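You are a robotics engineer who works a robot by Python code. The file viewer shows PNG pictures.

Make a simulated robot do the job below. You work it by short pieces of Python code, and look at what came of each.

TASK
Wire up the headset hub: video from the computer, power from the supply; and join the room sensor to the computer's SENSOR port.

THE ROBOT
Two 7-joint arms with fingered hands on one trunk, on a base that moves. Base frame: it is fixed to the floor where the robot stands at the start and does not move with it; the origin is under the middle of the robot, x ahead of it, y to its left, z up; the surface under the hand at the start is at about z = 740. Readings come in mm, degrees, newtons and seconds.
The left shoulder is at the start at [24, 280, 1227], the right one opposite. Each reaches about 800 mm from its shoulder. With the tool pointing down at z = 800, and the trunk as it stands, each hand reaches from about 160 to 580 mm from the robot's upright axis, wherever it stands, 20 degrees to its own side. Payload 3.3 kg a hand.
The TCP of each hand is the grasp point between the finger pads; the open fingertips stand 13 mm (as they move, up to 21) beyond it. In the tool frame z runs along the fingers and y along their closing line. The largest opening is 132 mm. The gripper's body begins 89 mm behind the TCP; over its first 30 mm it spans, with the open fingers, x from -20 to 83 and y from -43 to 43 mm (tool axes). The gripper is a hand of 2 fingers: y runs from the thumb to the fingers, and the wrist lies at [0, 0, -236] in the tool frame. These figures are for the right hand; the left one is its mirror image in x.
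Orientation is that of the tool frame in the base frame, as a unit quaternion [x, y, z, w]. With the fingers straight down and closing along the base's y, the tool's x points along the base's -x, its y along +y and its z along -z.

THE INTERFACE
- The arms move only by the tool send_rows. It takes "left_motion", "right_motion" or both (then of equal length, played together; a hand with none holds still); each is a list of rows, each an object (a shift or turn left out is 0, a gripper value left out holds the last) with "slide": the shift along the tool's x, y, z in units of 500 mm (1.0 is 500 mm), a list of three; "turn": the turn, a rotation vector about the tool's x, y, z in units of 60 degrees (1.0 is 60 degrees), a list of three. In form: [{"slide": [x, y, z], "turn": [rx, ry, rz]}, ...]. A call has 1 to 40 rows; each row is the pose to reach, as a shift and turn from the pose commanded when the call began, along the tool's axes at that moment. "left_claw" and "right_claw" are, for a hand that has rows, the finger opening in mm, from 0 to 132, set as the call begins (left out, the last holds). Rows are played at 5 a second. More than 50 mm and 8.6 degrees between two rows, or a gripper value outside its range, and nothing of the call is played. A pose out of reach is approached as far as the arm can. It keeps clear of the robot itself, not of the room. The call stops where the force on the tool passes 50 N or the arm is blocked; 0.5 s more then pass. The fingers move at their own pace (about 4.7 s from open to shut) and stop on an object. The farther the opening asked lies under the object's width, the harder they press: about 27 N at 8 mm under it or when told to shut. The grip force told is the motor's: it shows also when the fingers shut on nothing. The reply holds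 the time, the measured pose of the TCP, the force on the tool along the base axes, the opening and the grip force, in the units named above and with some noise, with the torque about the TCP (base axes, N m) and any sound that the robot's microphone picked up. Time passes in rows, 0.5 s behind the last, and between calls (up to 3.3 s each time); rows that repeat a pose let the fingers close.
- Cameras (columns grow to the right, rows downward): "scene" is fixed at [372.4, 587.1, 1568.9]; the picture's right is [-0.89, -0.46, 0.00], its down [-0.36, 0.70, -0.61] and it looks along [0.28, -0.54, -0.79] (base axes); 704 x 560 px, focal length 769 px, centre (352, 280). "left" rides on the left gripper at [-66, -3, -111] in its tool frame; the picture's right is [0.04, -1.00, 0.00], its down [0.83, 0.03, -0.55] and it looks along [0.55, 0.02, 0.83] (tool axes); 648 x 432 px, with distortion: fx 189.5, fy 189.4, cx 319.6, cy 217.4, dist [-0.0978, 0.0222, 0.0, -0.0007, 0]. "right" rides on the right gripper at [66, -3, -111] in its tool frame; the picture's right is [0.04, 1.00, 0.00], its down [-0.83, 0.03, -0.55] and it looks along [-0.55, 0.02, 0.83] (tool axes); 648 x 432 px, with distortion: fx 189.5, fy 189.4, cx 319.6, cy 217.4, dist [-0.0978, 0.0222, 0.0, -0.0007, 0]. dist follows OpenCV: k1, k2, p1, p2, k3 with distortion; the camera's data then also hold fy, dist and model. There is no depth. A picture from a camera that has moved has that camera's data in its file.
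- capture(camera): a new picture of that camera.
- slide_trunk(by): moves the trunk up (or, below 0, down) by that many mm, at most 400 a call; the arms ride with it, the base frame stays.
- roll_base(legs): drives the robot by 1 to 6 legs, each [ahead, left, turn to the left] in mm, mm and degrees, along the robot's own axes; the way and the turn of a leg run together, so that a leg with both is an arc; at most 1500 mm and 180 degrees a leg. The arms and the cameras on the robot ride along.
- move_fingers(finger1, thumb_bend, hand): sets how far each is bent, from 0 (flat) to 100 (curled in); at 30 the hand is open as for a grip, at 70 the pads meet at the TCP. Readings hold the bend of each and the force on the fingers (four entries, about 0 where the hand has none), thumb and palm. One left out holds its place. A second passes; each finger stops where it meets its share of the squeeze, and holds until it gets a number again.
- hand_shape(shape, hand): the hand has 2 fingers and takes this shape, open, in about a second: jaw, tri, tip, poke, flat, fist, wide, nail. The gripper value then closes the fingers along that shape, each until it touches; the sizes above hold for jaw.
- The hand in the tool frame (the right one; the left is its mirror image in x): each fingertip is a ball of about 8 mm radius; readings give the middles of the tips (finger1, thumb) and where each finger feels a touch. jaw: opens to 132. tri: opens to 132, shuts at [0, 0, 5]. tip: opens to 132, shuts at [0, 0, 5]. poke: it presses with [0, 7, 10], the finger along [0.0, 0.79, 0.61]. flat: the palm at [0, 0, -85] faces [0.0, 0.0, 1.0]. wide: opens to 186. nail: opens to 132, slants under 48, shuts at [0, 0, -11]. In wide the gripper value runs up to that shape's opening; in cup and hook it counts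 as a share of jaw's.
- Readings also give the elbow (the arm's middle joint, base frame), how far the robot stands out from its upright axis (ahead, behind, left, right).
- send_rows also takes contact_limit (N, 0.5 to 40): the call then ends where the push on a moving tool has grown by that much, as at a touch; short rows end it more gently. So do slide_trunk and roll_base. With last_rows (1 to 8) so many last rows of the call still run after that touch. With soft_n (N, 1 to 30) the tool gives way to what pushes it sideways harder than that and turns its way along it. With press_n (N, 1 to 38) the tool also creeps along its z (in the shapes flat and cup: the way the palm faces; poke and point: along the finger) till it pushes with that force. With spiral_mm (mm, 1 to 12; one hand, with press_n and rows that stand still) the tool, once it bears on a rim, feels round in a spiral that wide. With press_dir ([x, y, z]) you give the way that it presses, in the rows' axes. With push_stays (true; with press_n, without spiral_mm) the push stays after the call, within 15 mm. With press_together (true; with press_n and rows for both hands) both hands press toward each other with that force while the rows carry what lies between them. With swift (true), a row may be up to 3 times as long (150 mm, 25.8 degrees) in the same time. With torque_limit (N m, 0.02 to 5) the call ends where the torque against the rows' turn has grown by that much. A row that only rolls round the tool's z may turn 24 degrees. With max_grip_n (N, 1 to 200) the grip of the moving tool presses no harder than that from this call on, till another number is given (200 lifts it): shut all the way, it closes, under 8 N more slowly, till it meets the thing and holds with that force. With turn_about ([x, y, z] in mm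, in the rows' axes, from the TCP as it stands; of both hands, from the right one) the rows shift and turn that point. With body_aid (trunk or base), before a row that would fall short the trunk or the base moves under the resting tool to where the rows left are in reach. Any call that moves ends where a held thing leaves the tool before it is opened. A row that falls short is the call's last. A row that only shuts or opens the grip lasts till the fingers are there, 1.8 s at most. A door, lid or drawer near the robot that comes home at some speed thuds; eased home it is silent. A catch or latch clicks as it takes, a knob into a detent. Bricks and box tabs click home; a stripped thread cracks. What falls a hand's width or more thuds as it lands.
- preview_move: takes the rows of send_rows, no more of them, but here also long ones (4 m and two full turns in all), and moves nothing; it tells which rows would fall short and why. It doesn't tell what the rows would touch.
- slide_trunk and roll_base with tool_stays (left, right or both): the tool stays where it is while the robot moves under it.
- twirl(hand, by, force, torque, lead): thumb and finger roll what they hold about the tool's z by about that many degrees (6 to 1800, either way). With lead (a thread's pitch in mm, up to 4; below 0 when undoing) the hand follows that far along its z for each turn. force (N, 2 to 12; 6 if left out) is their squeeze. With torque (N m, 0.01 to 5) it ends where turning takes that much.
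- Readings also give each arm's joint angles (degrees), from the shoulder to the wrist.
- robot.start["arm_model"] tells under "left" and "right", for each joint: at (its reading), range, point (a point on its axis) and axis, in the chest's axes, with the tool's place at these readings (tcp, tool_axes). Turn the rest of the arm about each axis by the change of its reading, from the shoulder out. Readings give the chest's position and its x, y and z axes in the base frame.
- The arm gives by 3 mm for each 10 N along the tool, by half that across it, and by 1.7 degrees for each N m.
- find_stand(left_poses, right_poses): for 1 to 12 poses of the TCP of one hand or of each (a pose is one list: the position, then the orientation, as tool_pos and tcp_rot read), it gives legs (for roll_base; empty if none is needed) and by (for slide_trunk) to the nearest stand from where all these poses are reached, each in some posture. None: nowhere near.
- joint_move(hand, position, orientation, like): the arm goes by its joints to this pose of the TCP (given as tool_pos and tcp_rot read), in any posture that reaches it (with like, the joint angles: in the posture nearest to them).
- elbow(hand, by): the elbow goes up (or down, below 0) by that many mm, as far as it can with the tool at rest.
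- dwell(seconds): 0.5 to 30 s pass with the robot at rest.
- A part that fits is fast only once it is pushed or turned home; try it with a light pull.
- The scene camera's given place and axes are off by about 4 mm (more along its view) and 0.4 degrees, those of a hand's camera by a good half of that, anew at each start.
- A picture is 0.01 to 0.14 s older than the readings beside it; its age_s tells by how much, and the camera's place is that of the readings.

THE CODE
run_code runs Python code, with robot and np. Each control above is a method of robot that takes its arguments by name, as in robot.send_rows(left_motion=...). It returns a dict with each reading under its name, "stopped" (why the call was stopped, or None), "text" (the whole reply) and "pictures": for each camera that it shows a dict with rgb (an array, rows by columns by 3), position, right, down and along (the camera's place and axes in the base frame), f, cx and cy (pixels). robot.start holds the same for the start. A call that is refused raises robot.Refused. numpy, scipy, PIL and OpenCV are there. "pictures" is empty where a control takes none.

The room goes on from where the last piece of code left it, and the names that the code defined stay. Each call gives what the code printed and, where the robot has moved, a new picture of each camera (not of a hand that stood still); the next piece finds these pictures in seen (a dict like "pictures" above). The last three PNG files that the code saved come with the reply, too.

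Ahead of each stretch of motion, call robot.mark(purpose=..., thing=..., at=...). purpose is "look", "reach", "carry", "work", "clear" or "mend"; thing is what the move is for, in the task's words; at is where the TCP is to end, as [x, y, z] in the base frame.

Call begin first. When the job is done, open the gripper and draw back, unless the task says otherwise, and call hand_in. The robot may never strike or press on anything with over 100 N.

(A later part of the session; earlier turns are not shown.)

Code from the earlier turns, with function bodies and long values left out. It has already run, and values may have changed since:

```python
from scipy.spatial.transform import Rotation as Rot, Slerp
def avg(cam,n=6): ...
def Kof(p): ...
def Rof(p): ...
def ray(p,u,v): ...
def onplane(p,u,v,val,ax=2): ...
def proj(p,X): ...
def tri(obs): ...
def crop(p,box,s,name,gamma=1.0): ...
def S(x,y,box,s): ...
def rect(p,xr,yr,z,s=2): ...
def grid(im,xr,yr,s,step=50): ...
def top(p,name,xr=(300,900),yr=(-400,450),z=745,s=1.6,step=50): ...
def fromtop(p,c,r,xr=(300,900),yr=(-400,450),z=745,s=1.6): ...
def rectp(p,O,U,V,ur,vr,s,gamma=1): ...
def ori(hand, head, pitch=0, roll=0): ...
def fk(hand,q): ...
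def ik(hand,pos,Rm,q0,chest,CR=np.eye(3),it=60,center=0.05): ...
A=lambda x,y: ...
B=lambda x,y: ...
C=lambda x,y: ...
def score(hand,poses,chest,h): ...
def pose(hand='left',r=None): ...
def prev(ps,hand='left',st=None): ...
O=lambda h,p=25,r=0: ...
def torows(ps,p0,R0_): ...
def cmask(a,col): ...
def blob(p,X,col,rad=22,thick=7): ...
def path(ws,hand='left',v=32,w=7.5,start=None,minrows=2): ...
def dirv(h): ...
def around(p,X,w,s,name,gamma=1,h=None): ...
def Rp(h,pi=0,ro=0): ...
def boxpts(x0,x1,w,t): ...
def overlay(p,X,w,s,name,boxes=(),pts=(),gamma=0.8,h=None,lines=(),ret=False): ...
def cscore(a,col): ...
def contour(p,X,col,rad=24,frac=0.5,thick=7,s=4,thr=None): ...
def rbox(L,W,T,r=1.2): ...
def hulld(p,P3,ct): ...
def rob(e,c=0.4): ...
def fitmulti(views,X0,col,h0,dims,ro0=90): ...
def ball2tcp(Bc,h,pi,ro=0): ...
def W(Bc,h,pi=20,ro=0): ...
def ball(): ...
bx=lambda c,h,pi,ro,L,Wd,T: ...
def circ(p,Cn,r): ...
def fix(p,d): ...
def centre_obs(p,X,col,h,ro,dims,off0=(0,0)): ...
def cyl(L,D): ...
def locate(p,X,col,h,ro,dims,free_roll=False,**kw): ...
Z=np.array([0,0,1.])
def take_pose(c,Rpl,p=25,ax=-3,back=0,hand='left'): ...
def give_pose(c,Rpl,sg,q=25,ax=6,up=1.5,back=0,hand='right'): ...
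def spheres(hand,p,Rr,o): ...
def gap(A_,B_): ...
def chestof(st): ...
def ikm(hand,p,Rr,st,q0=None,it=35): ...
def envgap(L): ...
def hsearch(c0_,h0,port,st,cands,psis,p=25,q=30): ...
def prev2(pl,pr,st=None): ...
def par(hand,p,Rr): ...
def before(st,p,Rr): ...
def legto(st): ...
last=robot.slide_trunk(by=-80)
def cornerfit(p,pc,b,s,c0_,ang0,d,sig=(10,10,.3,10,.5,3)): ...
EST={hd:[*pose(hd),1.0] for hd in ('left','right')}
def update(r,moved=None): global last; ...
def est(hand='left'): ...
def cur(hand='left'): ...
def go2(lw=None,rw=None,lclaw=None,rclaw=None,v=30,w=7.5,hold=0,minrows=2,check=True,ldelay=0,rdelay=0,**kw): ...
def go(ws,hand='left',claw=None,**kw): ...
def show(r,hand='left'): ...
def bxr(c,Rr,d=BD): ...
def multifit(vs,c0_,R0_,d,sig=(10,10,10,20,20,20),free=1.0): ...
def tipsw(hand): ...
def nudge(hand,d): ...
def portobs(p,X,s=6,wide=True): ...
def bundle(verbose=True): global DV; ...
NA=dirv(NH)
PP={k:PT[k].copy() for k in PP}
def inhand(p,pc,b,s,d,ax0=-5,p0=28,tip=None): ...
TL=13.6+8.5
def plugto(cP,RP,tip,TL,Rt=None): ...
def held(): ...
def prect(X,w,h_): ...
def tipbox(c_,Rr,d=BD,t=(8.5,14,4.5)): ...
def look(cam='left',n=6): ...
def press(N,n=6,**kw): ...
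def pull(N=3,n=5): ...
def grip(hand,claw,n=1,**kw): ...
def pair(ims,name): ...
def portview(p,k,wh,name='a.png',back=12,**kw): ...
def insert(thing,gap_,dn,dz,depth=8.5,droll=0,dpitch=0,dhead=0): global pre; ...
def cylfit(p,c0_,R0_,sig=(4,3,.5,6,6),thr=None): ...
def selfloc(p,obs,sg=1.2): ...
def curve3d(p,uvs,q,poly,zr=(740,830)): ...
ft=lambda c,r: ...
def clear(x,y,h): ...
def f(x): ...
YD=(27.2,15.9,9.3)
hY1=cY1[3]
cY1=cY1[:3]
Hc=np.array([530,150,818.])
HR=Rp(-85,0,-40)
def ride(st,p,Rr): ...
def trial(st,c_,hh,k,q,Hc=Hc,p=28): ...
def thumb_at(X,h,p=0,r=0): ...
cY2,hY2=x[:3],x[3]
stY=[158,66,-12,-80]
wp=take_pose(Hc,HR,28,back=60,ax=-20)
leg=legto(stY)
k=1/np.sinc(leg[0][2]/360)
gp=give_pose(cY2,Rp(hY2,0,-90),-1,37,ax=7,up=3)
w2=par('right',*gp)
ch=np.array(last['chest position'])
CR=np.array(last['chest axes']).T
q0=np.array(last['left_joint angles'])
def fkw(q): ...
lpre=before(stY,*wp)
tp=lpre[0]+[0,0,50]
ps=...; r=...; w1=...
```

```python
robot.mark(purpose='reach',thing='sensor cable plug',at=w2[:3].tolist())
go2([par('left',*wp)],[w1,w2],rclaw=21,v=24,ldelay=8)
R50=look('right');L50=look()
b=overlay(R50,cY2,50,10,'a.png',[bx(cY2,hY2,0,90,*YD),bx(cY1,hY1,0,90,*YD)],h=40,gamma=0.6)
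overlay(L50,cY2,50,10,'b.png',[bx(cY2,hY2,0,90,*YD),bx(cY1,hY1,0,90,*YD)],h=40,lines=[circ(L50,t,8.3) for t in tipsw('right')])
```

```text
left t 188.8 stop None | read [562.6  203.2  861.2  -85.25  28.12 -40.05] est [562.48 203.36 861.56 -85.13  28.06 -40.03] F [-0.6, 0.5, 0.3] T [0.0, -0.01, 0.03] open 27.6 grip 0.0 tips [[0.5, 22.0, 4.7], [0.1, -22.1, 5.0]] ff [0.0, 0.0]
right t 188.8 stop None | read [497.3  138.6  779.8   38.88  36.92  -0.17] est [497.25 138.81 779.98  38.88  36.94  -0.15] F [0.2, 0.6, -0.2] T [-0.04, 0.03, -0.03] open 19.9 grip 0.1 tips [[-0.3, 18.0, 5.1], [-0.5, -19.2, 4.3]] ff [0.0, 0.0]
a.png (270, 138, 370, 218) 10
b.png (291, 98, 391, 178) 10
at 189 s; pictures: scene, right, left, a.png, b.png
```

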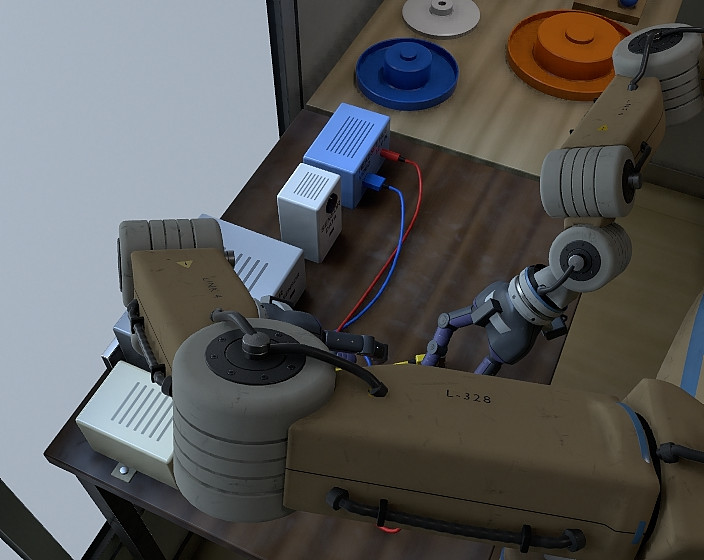

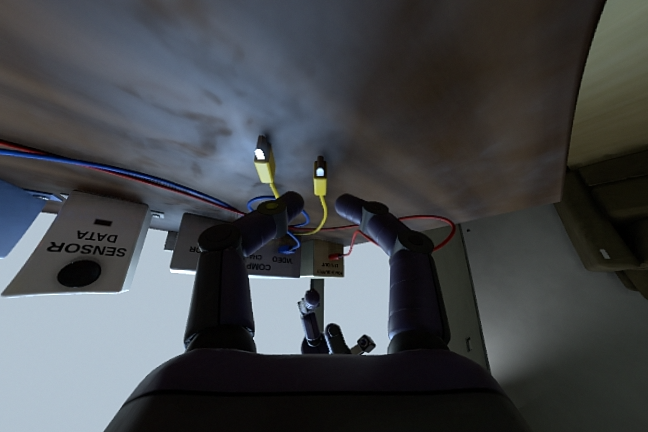

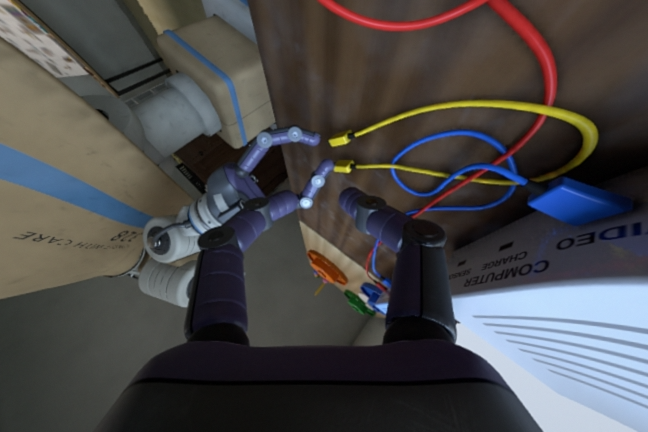

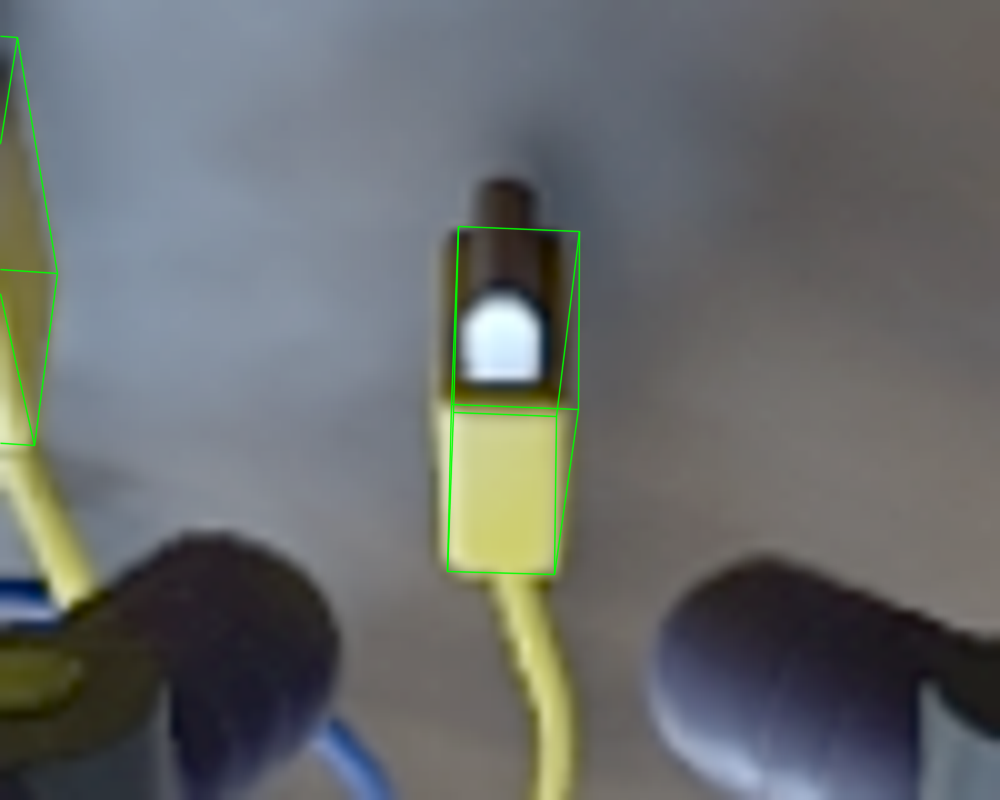

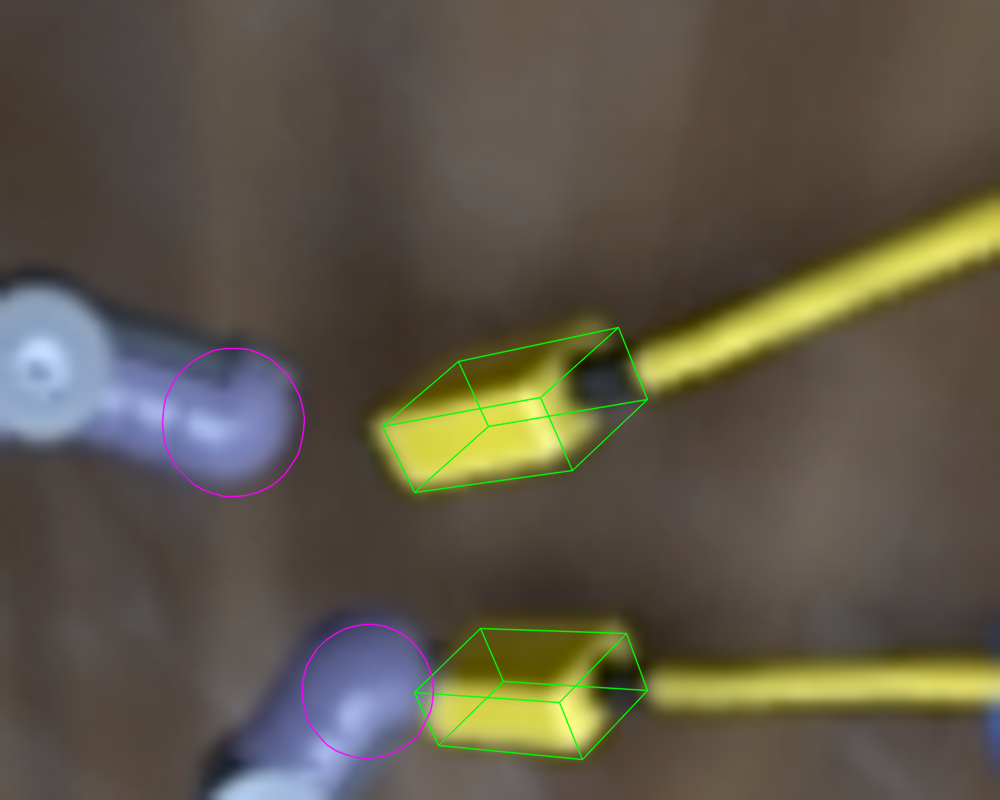

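```python
x=cornerfit(R50,{(1,1,-1):(436,402),(1,1,1):(570,405),(1,-1,-1):(445,227),(1,-1,1):(566,230),(-1,1,-1):(444,573),(-1,1,1):(562,576)},b,10,cY2,[hY2,0,90],YD);cY2,hY2=np.r_[x[:2],748],x[3]
gp=give_pose(cY2,Rp(hY2,0,-90),-1,37,ax=7,up=3.2)
robot.mark(purpose='reach',thing='sensor cable plug',at=gp[0].tolist())
go([par('right',*gp)],'right',v=10)
grip('right',0)
R51=look('right');overlay(R51,cY2,50,10,'c.png',[bx(cY2,hY2,0,90,*YD)],h=40,gamma=0.6)
assert last['right_opening']>4 and last['right_grip_force']>5 and max(t[2] for t in last['right_touch'])<7
gp=give_pose(Hc,HR,-1,37,ax=7,up=2.5)
robot.mark(purpose='carry',thing='sensor cable plug',at=gp[0].tolist())
go([cur('right')+[6,0,28,3,0,2],par('right',*gp)],'right',v=18,w=6)
R52=look('right');L52=look()
br=overlay(R52,Hc,50,10,'a.png',[bxr(Hc,HR,YD)],h=40,gamma=0.6);bl=overlay(L52,Hc,50,10,'b.png',[bxr(Hc,HR,YD)],h=40)
```

```text
cornerfit [ 509.59  149.61  748.01 -138.84   -0.27   90.31] [ 0.8  0.7 -1.   0.3  0.1 -0.1  0.2 -0.5  1.3 -0.2 -1.4 -0.5  0.  -0.
  0.2  0.2 -0.5  0.1]
right t 190.7 stop None | read [500.9  142.4  756.5   40.9   37.24   0.06] est [501.51 142.72 755.81  41.04  37.11   0.03] F [-0.1, 0.0, 0.9] T [0.03, -0.01, 0.03] open 19.9 grip 0.0 tips [[-0.3, 18.0, 5.1], [-0.5, -19.2, 4.3]] ff [0.0, 0.0]
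right t 192.1 stop None | read [500.9  142.4  756.5   40.9   37.24   0.06] est [501.3  142.62 756.04  40.99  37.16   0.04] F [-0.1, 0.2, -0.3] T [0.03, 0.01, 0.01] open 7.3 grip 27.1 tips [[-0.1, 10.4, 3.9], [0.1, -9.2, 4.1]] ff [24.4, 24.3]
    right_mean force [0.11, -0.11, 0.26]
    right_touch [[-0.9, 6.9, 3.8], [0.3, -3.1, 3.8]]
c.png (268, 162, 368, 242) 10
right t 195.6 stop None | read [526.2  140.7  824.2   95.44  36.6  -49.93] est [526.11 140.35 823.56  95.3   36.72 -49.95] F [0.1, -0.1, 0.5] T [0.01, 0.02, 0.02] open 7.3 grip 27.1 tips [[-0.1, 10.4, 3.9], [0.1, -9.2, 4.1]] ff [24.4, 24.1]
    right_touch [[-0.3, 7.2, 4.7], [-0.1, -3.4, 3.5]]
a.png (270, 162, 370, 242) 10
b.png (268, 143, 368, 223) 10
at 196 s; pictures: scene, right, c.png, a.png, b.png
```

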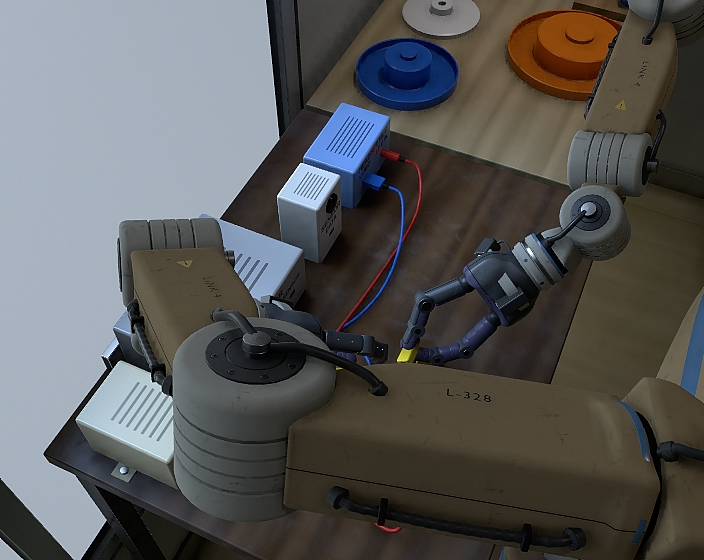

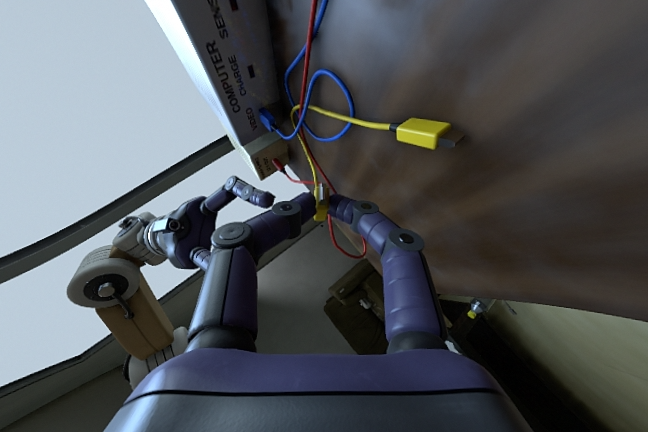

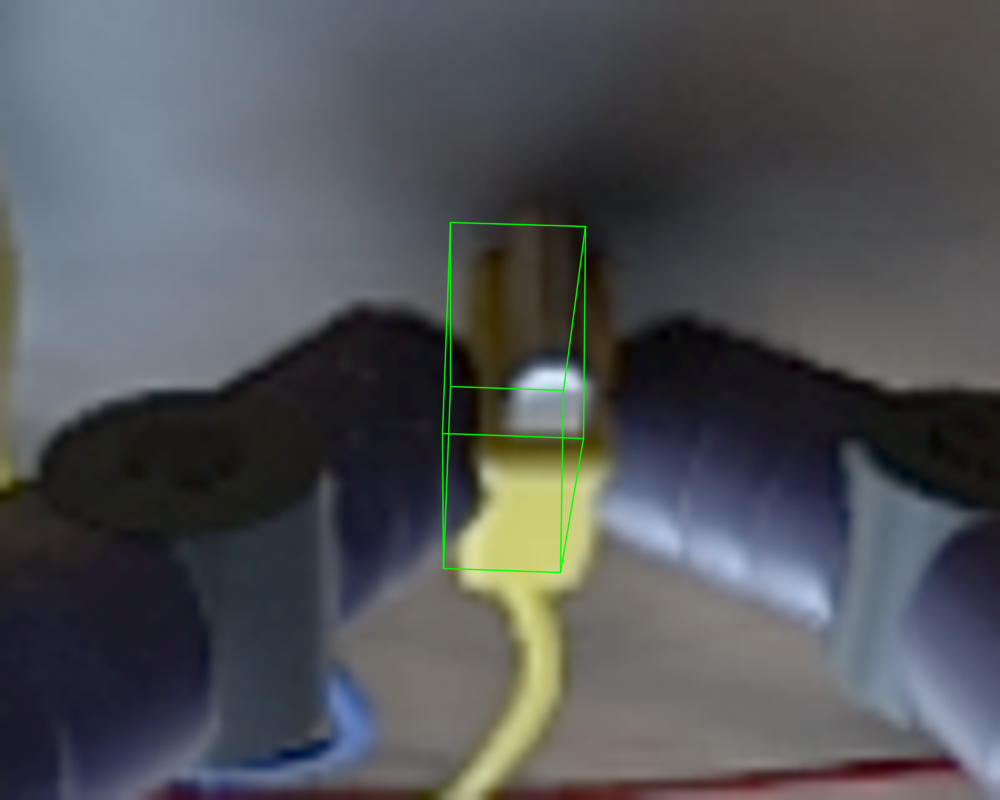

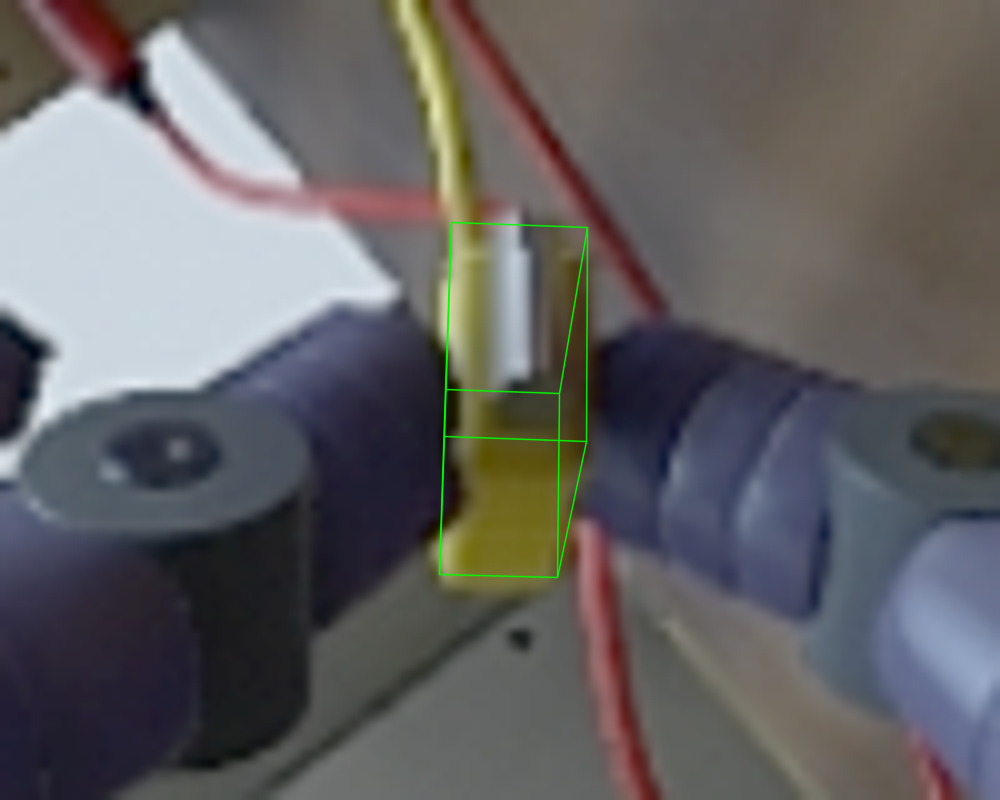

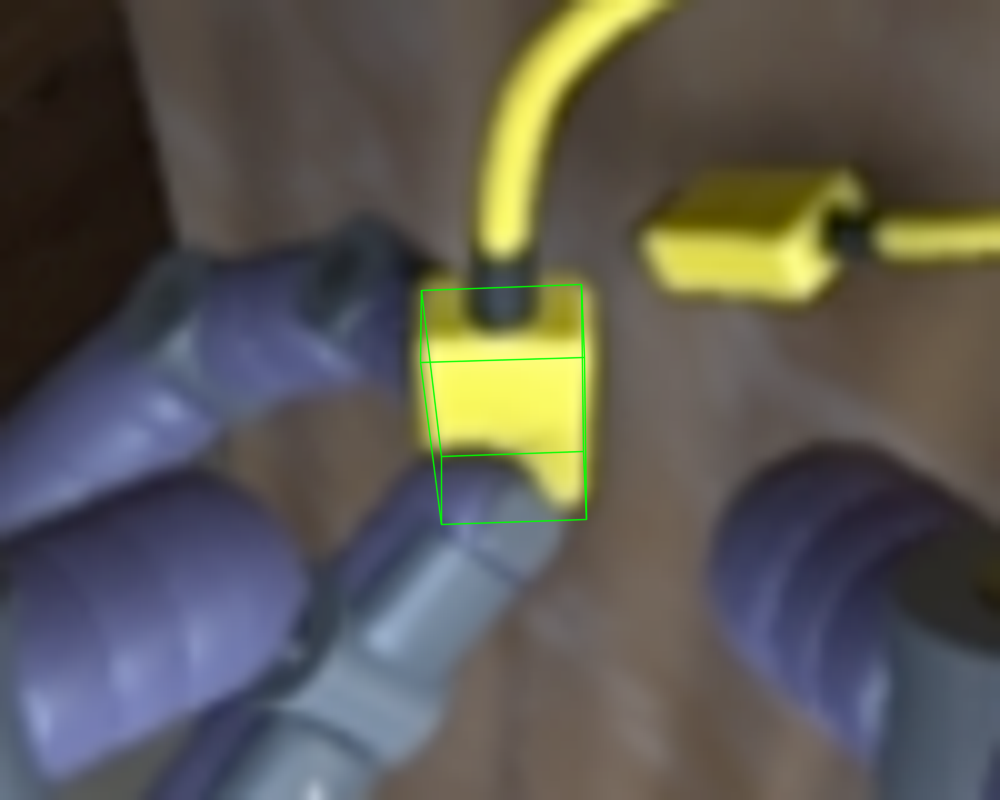

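```python
vs=[(L52,{(-1,-1,1):(422,342),(-1,1,1):(591,340),(-1,1,-1):(588,274),(-1,-1,-1):(423,276),(1,1,1):(585,506)},bl,10),
    (R52,{(1,1,1):(448,250),(1,1,-1):(588,254),(1,-1,1):(446,455),(1,-1,-1):(589,459),(-1,-1,1):(437,590),(-1,-1,-1):(558,593)},br,10)]
cP,RP=multifit(vs,Hc,HR,YD,sig=(10,10,10,2,2,10));print(HR.inv().apply(cP-Hc))
ws=[par('left',*take_pose(cP,RP,28,back=12,ax=-12)),par('left',*take_pose(cP+RP.apply([0,-0.8,0]),RP,28,ax=-4.5))]
robot.mark(purpose='reach',thing='sensor cable plug',at=ws[-1][:3].tolist())
go(ws,v=14,w=4)
R53=look('right');L53=look()
def hview(R_,L_): pair([overlay(R_,cP,36,10,'',[bxr(cP,RP,YD)],h=45,gamma=0.6,lines=[circ(R_,t,8.3) for t in tipsw('left')],ret=True),overlay(L_,cP,40,10,'',[bxr(cP,RP,YD)],h=45,lines=[circ(L_,t,8.3) for t in tipsw('left')],ret=True)],'a.png')
hview(R53,L53)
```

```text
fit [ 0.1   2.48 -0.18  0.63  0.34 -0.21 -0.65  0.26  0.31] res [-0.   0.8 -0.7  0.4 -0.5 -1.   0.2 -0.6  0.7  0.2  0.6 -0.6 -0.6 -0.6
  0.2  0.7 -0.4  0.7  0.6 -0.2 -0.4 -0.3  0.   0.2 -0.   0.3  0.2 -0.
 -0.6  0.3  0.3]
[-2.46  0.36  0.07]
left t 197.5 stop None | read [531.8  160.5  821.5  -84.96  27.71 -39.43] est [531.75 159.78 821.68 -85.18  27.79 -39.39] F [1.1, 0.5, 0.4] T [0.02, 0.0, 0.0] open 27.6 grip 0.0 tips [[0.5, 22.0, 4.7], [0.1, -22.1, 5.0]] ff [0.0, 0.0]
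at 198 s; pictures: scene, left, a.png
```

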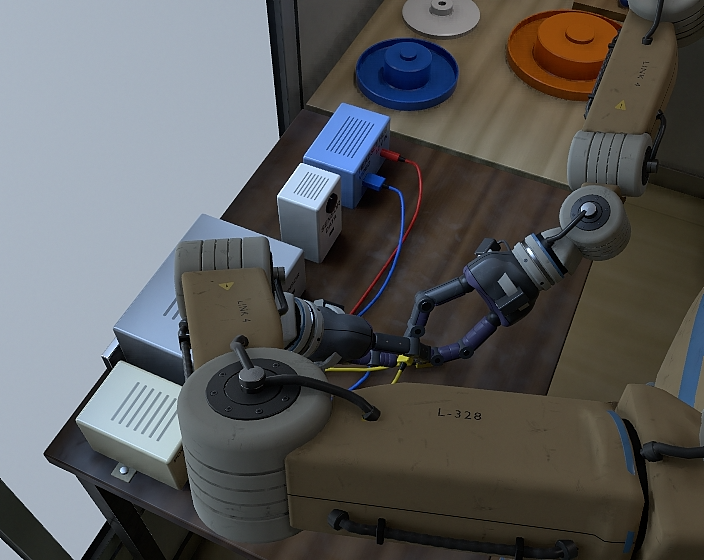

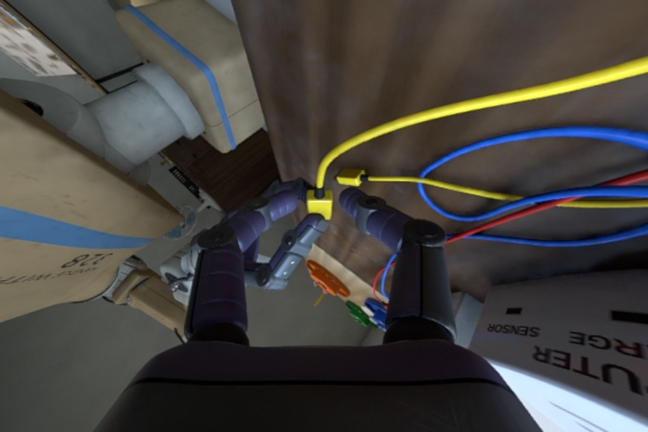

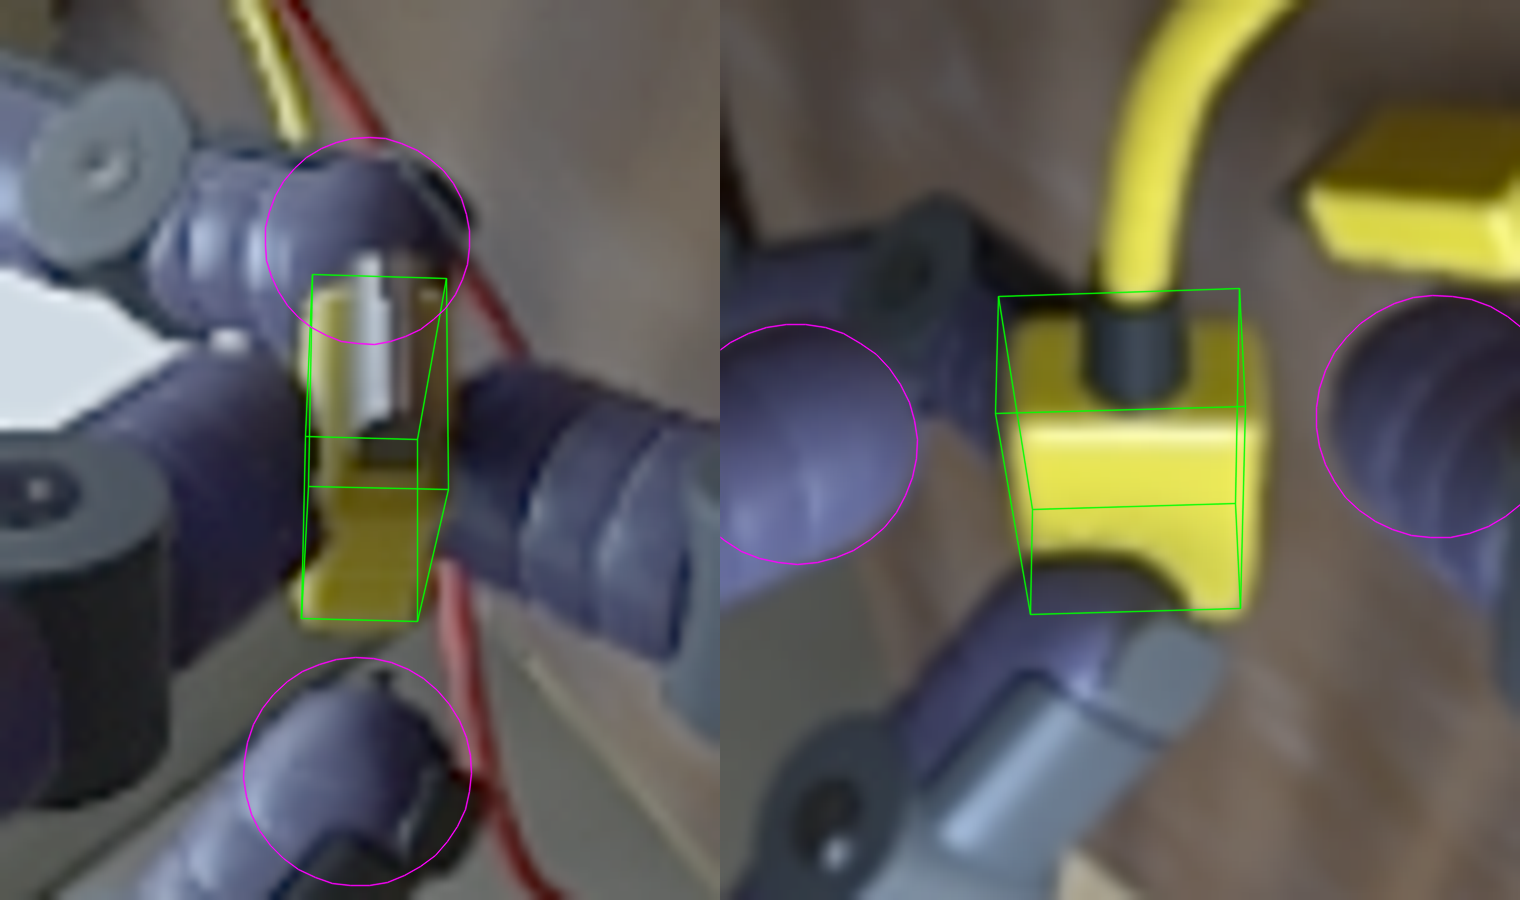

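```python
go([nudge('left',RP.apply([2.3,0.6,-1.9]))],claw=0,minrows=1,hold=5)
hview(look('right'),look())
assert 11<last['left_opening']<17
rz=est('right')[1].apply([0,0,1])
gp=give_pose(cY1,Rp(hY1,0,-90),-1,35,ax=7,up=3.2)
park=np.array([480,0,835,50,35,-10.])
rw=[nudge('right',RP.apply([22,0,0])-10*rz),nudge('right',RP.apply([50,0,0])-25*rz),park]
pl_,Rl_=est();RP=Rl_*ori('left',0,28,0).inv();cP=pl_+Rl_.apply([0,0,4.6])-RP.apply([-5.5,-0.4,0])
cT=Rl_.inv().apply(cP-pl_);RT=Rl_.inv()*RP;HD=YD
w2=plugto(cP,RP,PP['pc_sensor']-12*NA,TL)
lw=[np.r_[595,135,825,-38,28,-16],np.r_[648,112,808,-3,28,-1],w2]
pL=[est()]*8+path(lw,'left',18,6);pR=[est('right')]*3+path(rw,'right',18,6)
print(len(pL),len(pR),[round(gap(spheres('left',*pL[min(i,len(pL)-1)],14),spheres('right',*pR[min(i,len(pR)-1)],22))) for i in range(30)],min(envgap(spheres('right',*q,24)) for q in pR),min(envgap(spheres('left',*q,14)) for q in pL))
```

```text
left t 199.6 stop None | read [531.4  158.4  819.3  -84.86  27.6  -39.55] est [531.25 157.67 819.69 -85.1   27.75 -39.43] F [-0.6, -0.7, 0.2] T [0.03, 0.02, 0.03] open 12.8 grip 26.8 tips [[-0.6, 14.9, 4.8], [0.5, -11.3, 3.6]] ff [23.9, 25.6]
    left_mean force [0.0, -0.15, 0.0]
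    left_touch [[-0.5, 10.0, 4.2], [-0.1, -6.7, 4.0]]
27 20 [5, 5, 5, 9, 18, 33, 49, 66, 81, 94, 103, 109, 113, 116, 118, 121, 123, 125, 124, 121, 119, 119, 109, 98, 89, 86, 85, 85, 85, 85] 50.953116928583654 23.556083938438746
at 200 s; pictures: scene, left, a.png
```

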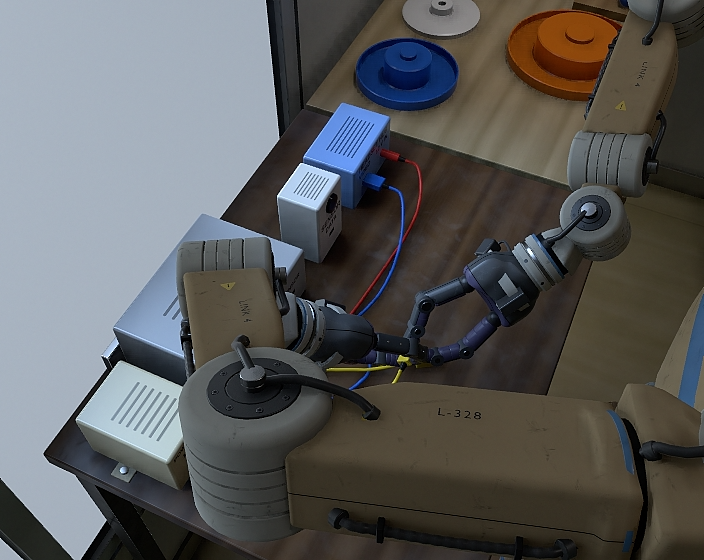

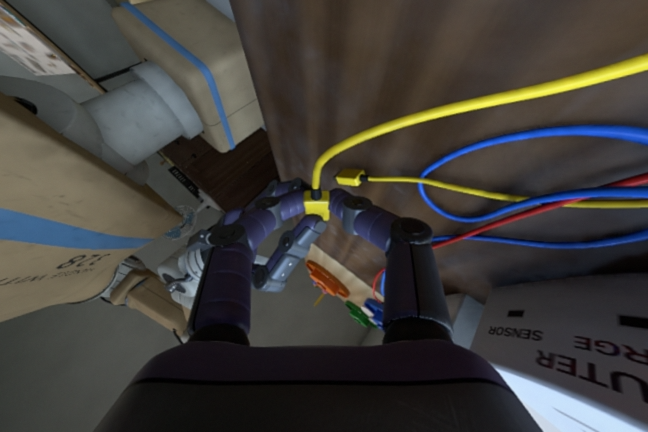

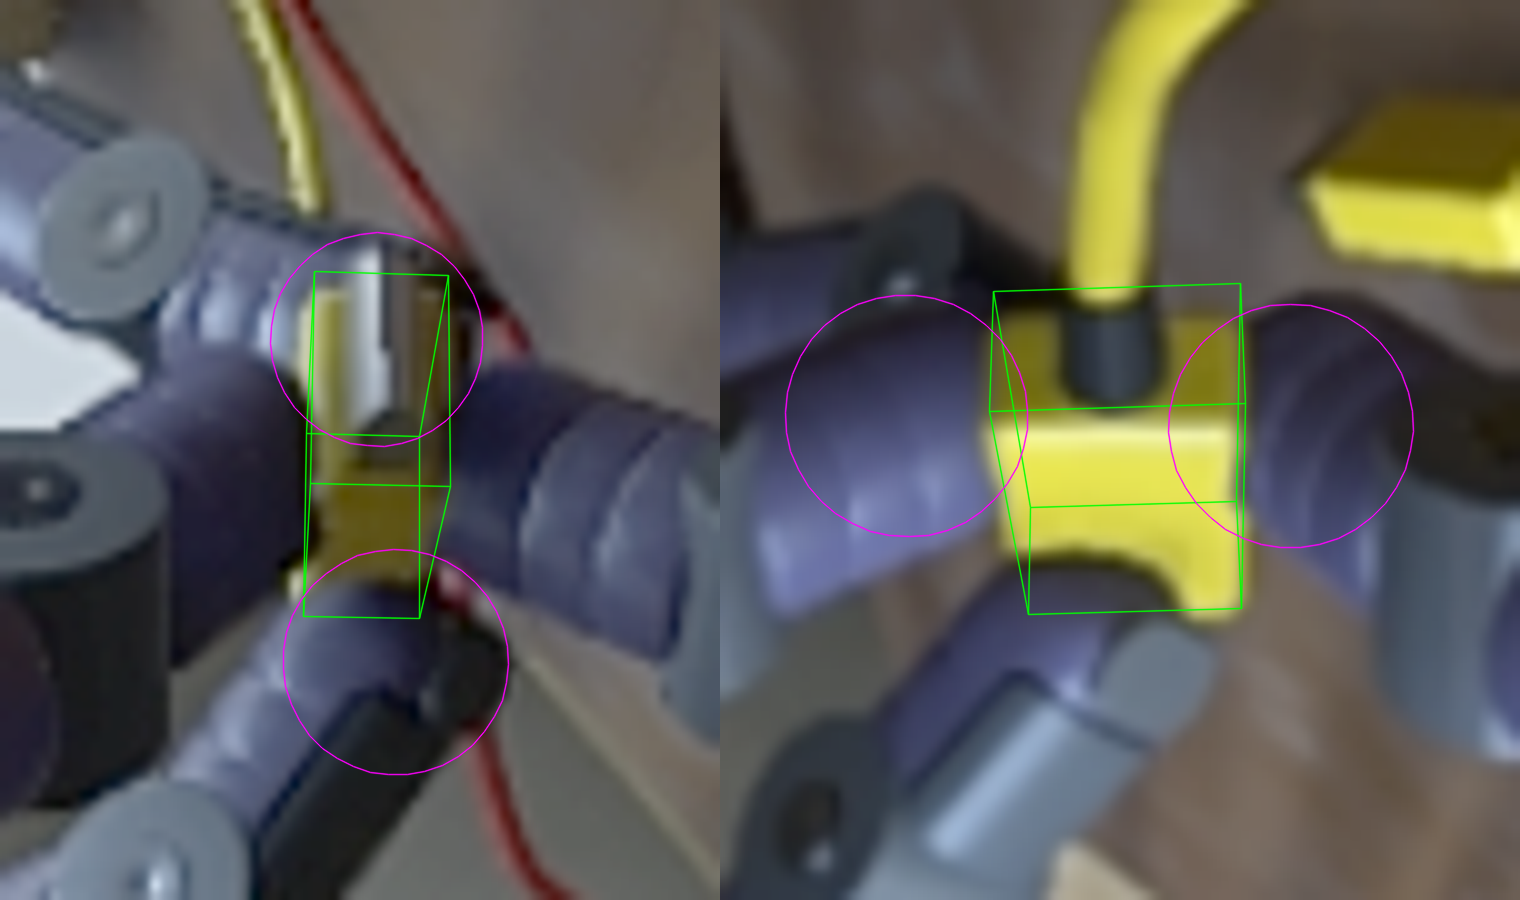

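```python
print(np.round(lw,1)); print(np.round(rw,1)); print(np.round(w2,1))
robot.mark(purpose='carry',thing='sensor cable plug',at=w2[:3].tolist())
r=go2(lw,rw,rclaw=22,ldelay=8,rdelay=3,v=18,w=6)
p=look(); portview(p,'pc_sensor',(13.5,5.9),back=20)
```

```text
[[595.  135.  825.  -38.   28.  -16. ]
 [648.  112.  808.   -3.   28.   -1. ]
 [665.1 109.5 776.7   3.   28.    0. ]]
[[522.4 112.2 829.1  95.2  36.9 -49.9]
 [516.3  74.5 836.7  95.2  36.9 -49.9]
 [480.    0.  835.   50.   35.  -10. ]]
[665.1 109.5 776.7   3.   28.    0. ]
left t 206.8 stop None | read [666.1  110.4  777.3    3.11  28.27   0.16] est [665.91 110.22 777.17   3.08  28.22   0.13] F [0.3, -0.1, -0.4] T [-0.06, 0.02, 0.02] open 12.7 grip 26.8 tips [[-0.6, 14.9, 4.8], [0.5, -11.3, 3.6]] ff [25.5, 25.5]
    left_touch [[-0.5, 10.2, 5.8], [0.3, -7.1, 3.8]]
right t 206.8 stop None | read [479.9    0.6  832.    50.26  35.25  -9.86] est [479.93   0.42 832.88  50.18  35.17  -9.9 ] F [0.3, 0.0, 0.3] T [-0.04, -0.03, 0.04] open 20.2 grip 0.0 tips [[0.2, 18.7, 5.7], [-0.1, -20.2, 5.3]] ff [0.0, 0.0]
at 207 s; pictures: scene, right, left, a.png
```

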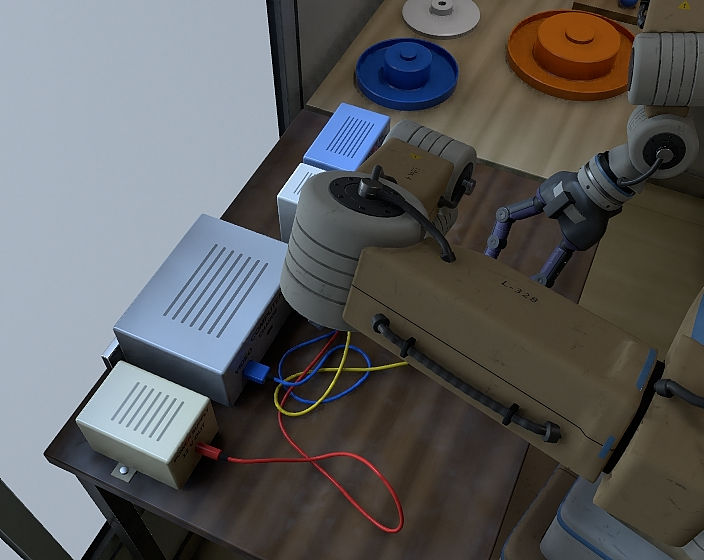

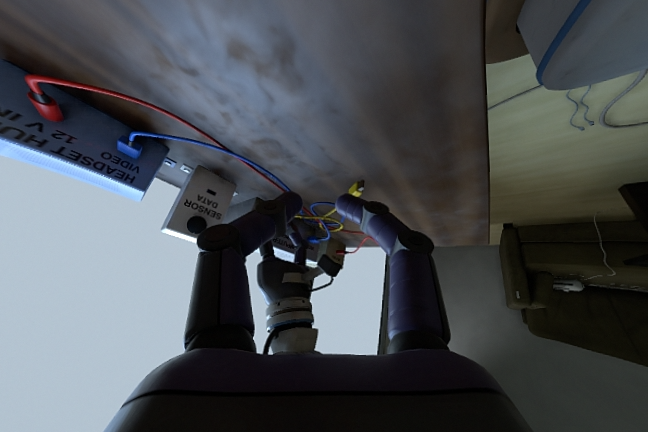

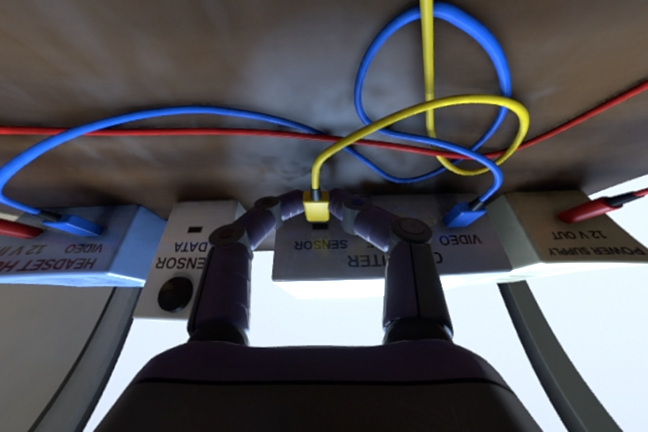

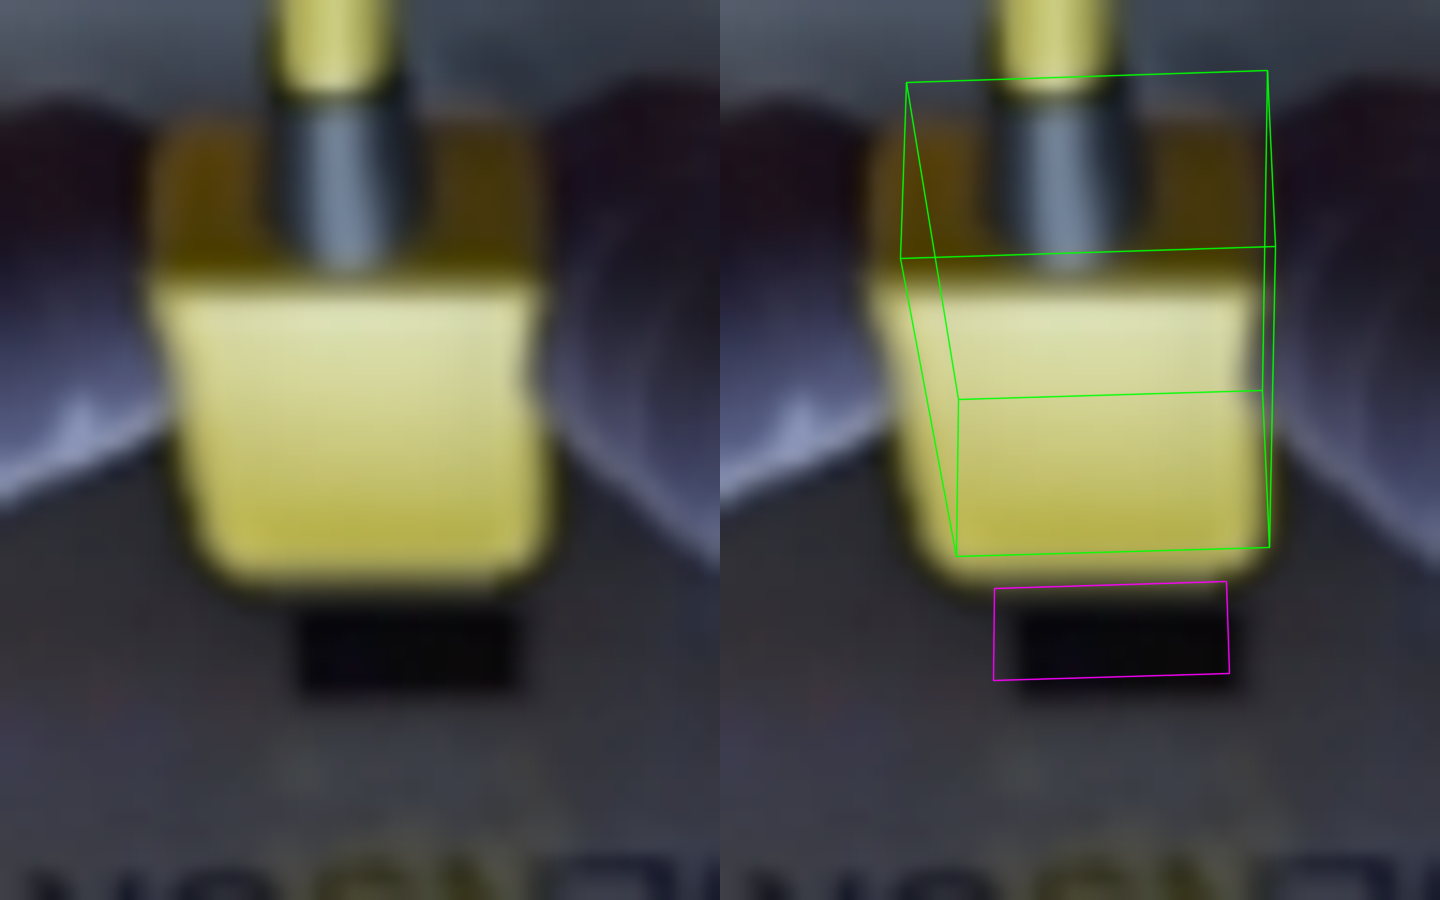

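```python
print(cT,RT); print(held())
```

```text
[ 4.86 -0.4   7.18] Rotation.from_matrix(array([[ 0.88,  0.  ,  0.47],
                            [ 0.  , -1.  ,  0.  ],
                            [ 0.47, -0.  , -0.88]]))
(array([673.55, 111.04, 773.14]), Rotation.from_matrix(array([[ 1.  , -0.05, -0.  ],
                            [ 0.05,  1.  , -0.  ],
                            [ 0.  ,  0.  ,  1.  ]])))
at 207 s; pictures: none, as the robot has not moved
```

```python
d=insert('sensor cable plug',12,1.9,-0.2)
p=look(); portview(p,'pc_sensor',(13.5,5.9),back=12)
```

```text
left t 209.2 stop stopped in row 9 (left hand): the force on the tool changed by as much as was asked; the commanded pose now lies on the row's line, as far along as the tool got | read [681.9  112.1  777.     2.75  27.91   0.14] est [681.74 112.08 777.     2.76  27.91   0.14] F [0.9, -1.1, -1.0] T [-0.02, 0.02, -0.08] open 12.6 grip 27.3 tips [[-0.6, 14.9, 4.8], [0.4, -13.7, 4.1]] ff [25.9, 23.9]
    left_touch [[0.6, 9.7, 4.7], [-0.1, -7.0, 3.2]]
    stopped in row 9 (left hand) the force on the tool changed by as much as was asked; the commanded pose now lies on the row's line, as far along as the tool got
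in by 3.9105744491601757
at 209 s; pictures: scene, left, a.png
```

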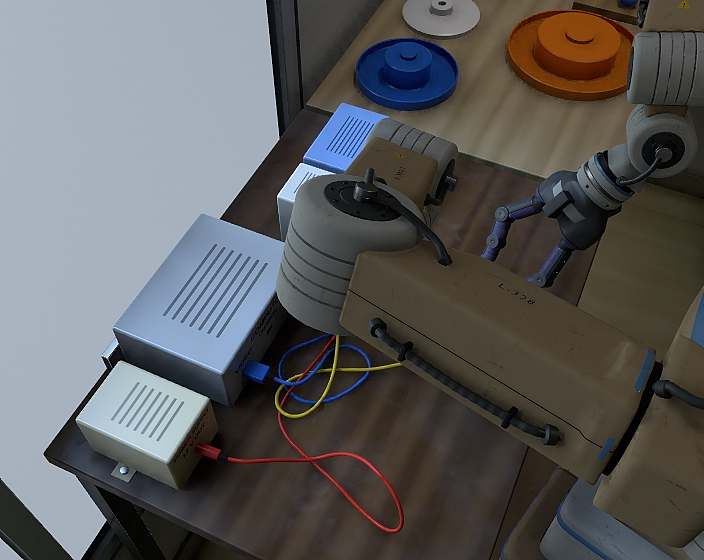

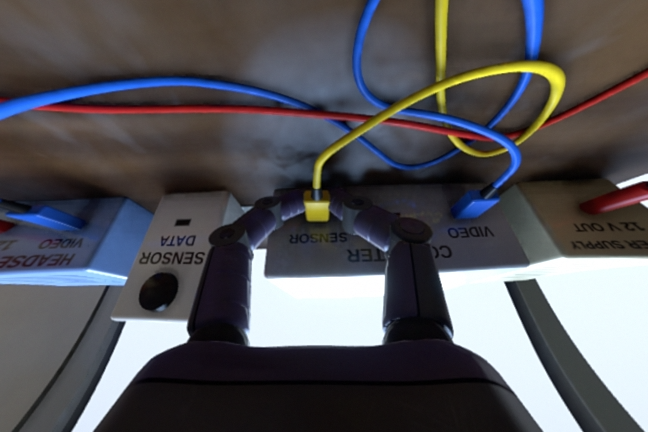

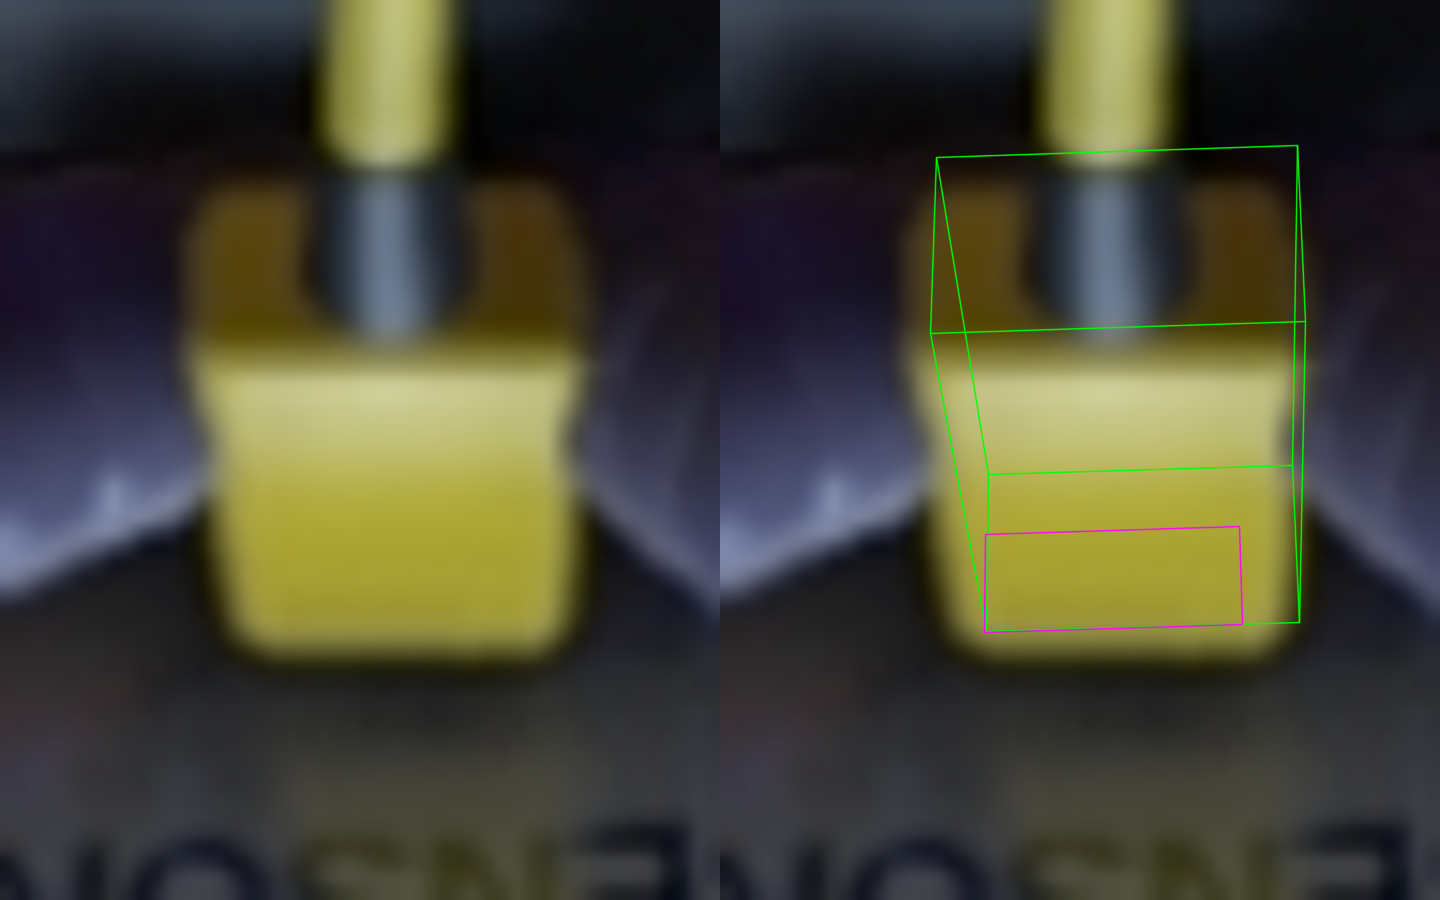

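```python
press(20,5)
p=look(); portview(p,'pc_sensor',(13.5,5.9),back=12)
```

```text
left t 210.4 stop None | read [687.2  112.5  776.3    2.95  27.54  -0.01] est [687.15 112.5  776.31   2.94  27.55  -0.01] F [-18.0, -2.1, 1.2] T [-0.01, 0.03, 0.01] open 12.7 grip 27.0 tips [[-0.2, 14.2, 4.3], [0.4, -13.7, 4.1]] ff [27.3, 25.7]
    left_mean force [-10.38, -1.93, 0.14]
    left_touch [[-0.6, 10.4, 4.3], [0.5, -6.5, 3.8]]
    heard snap
went [ 9.33 -0.72 -0.67]
at 210 s; pictures: scene, left, a.png
```

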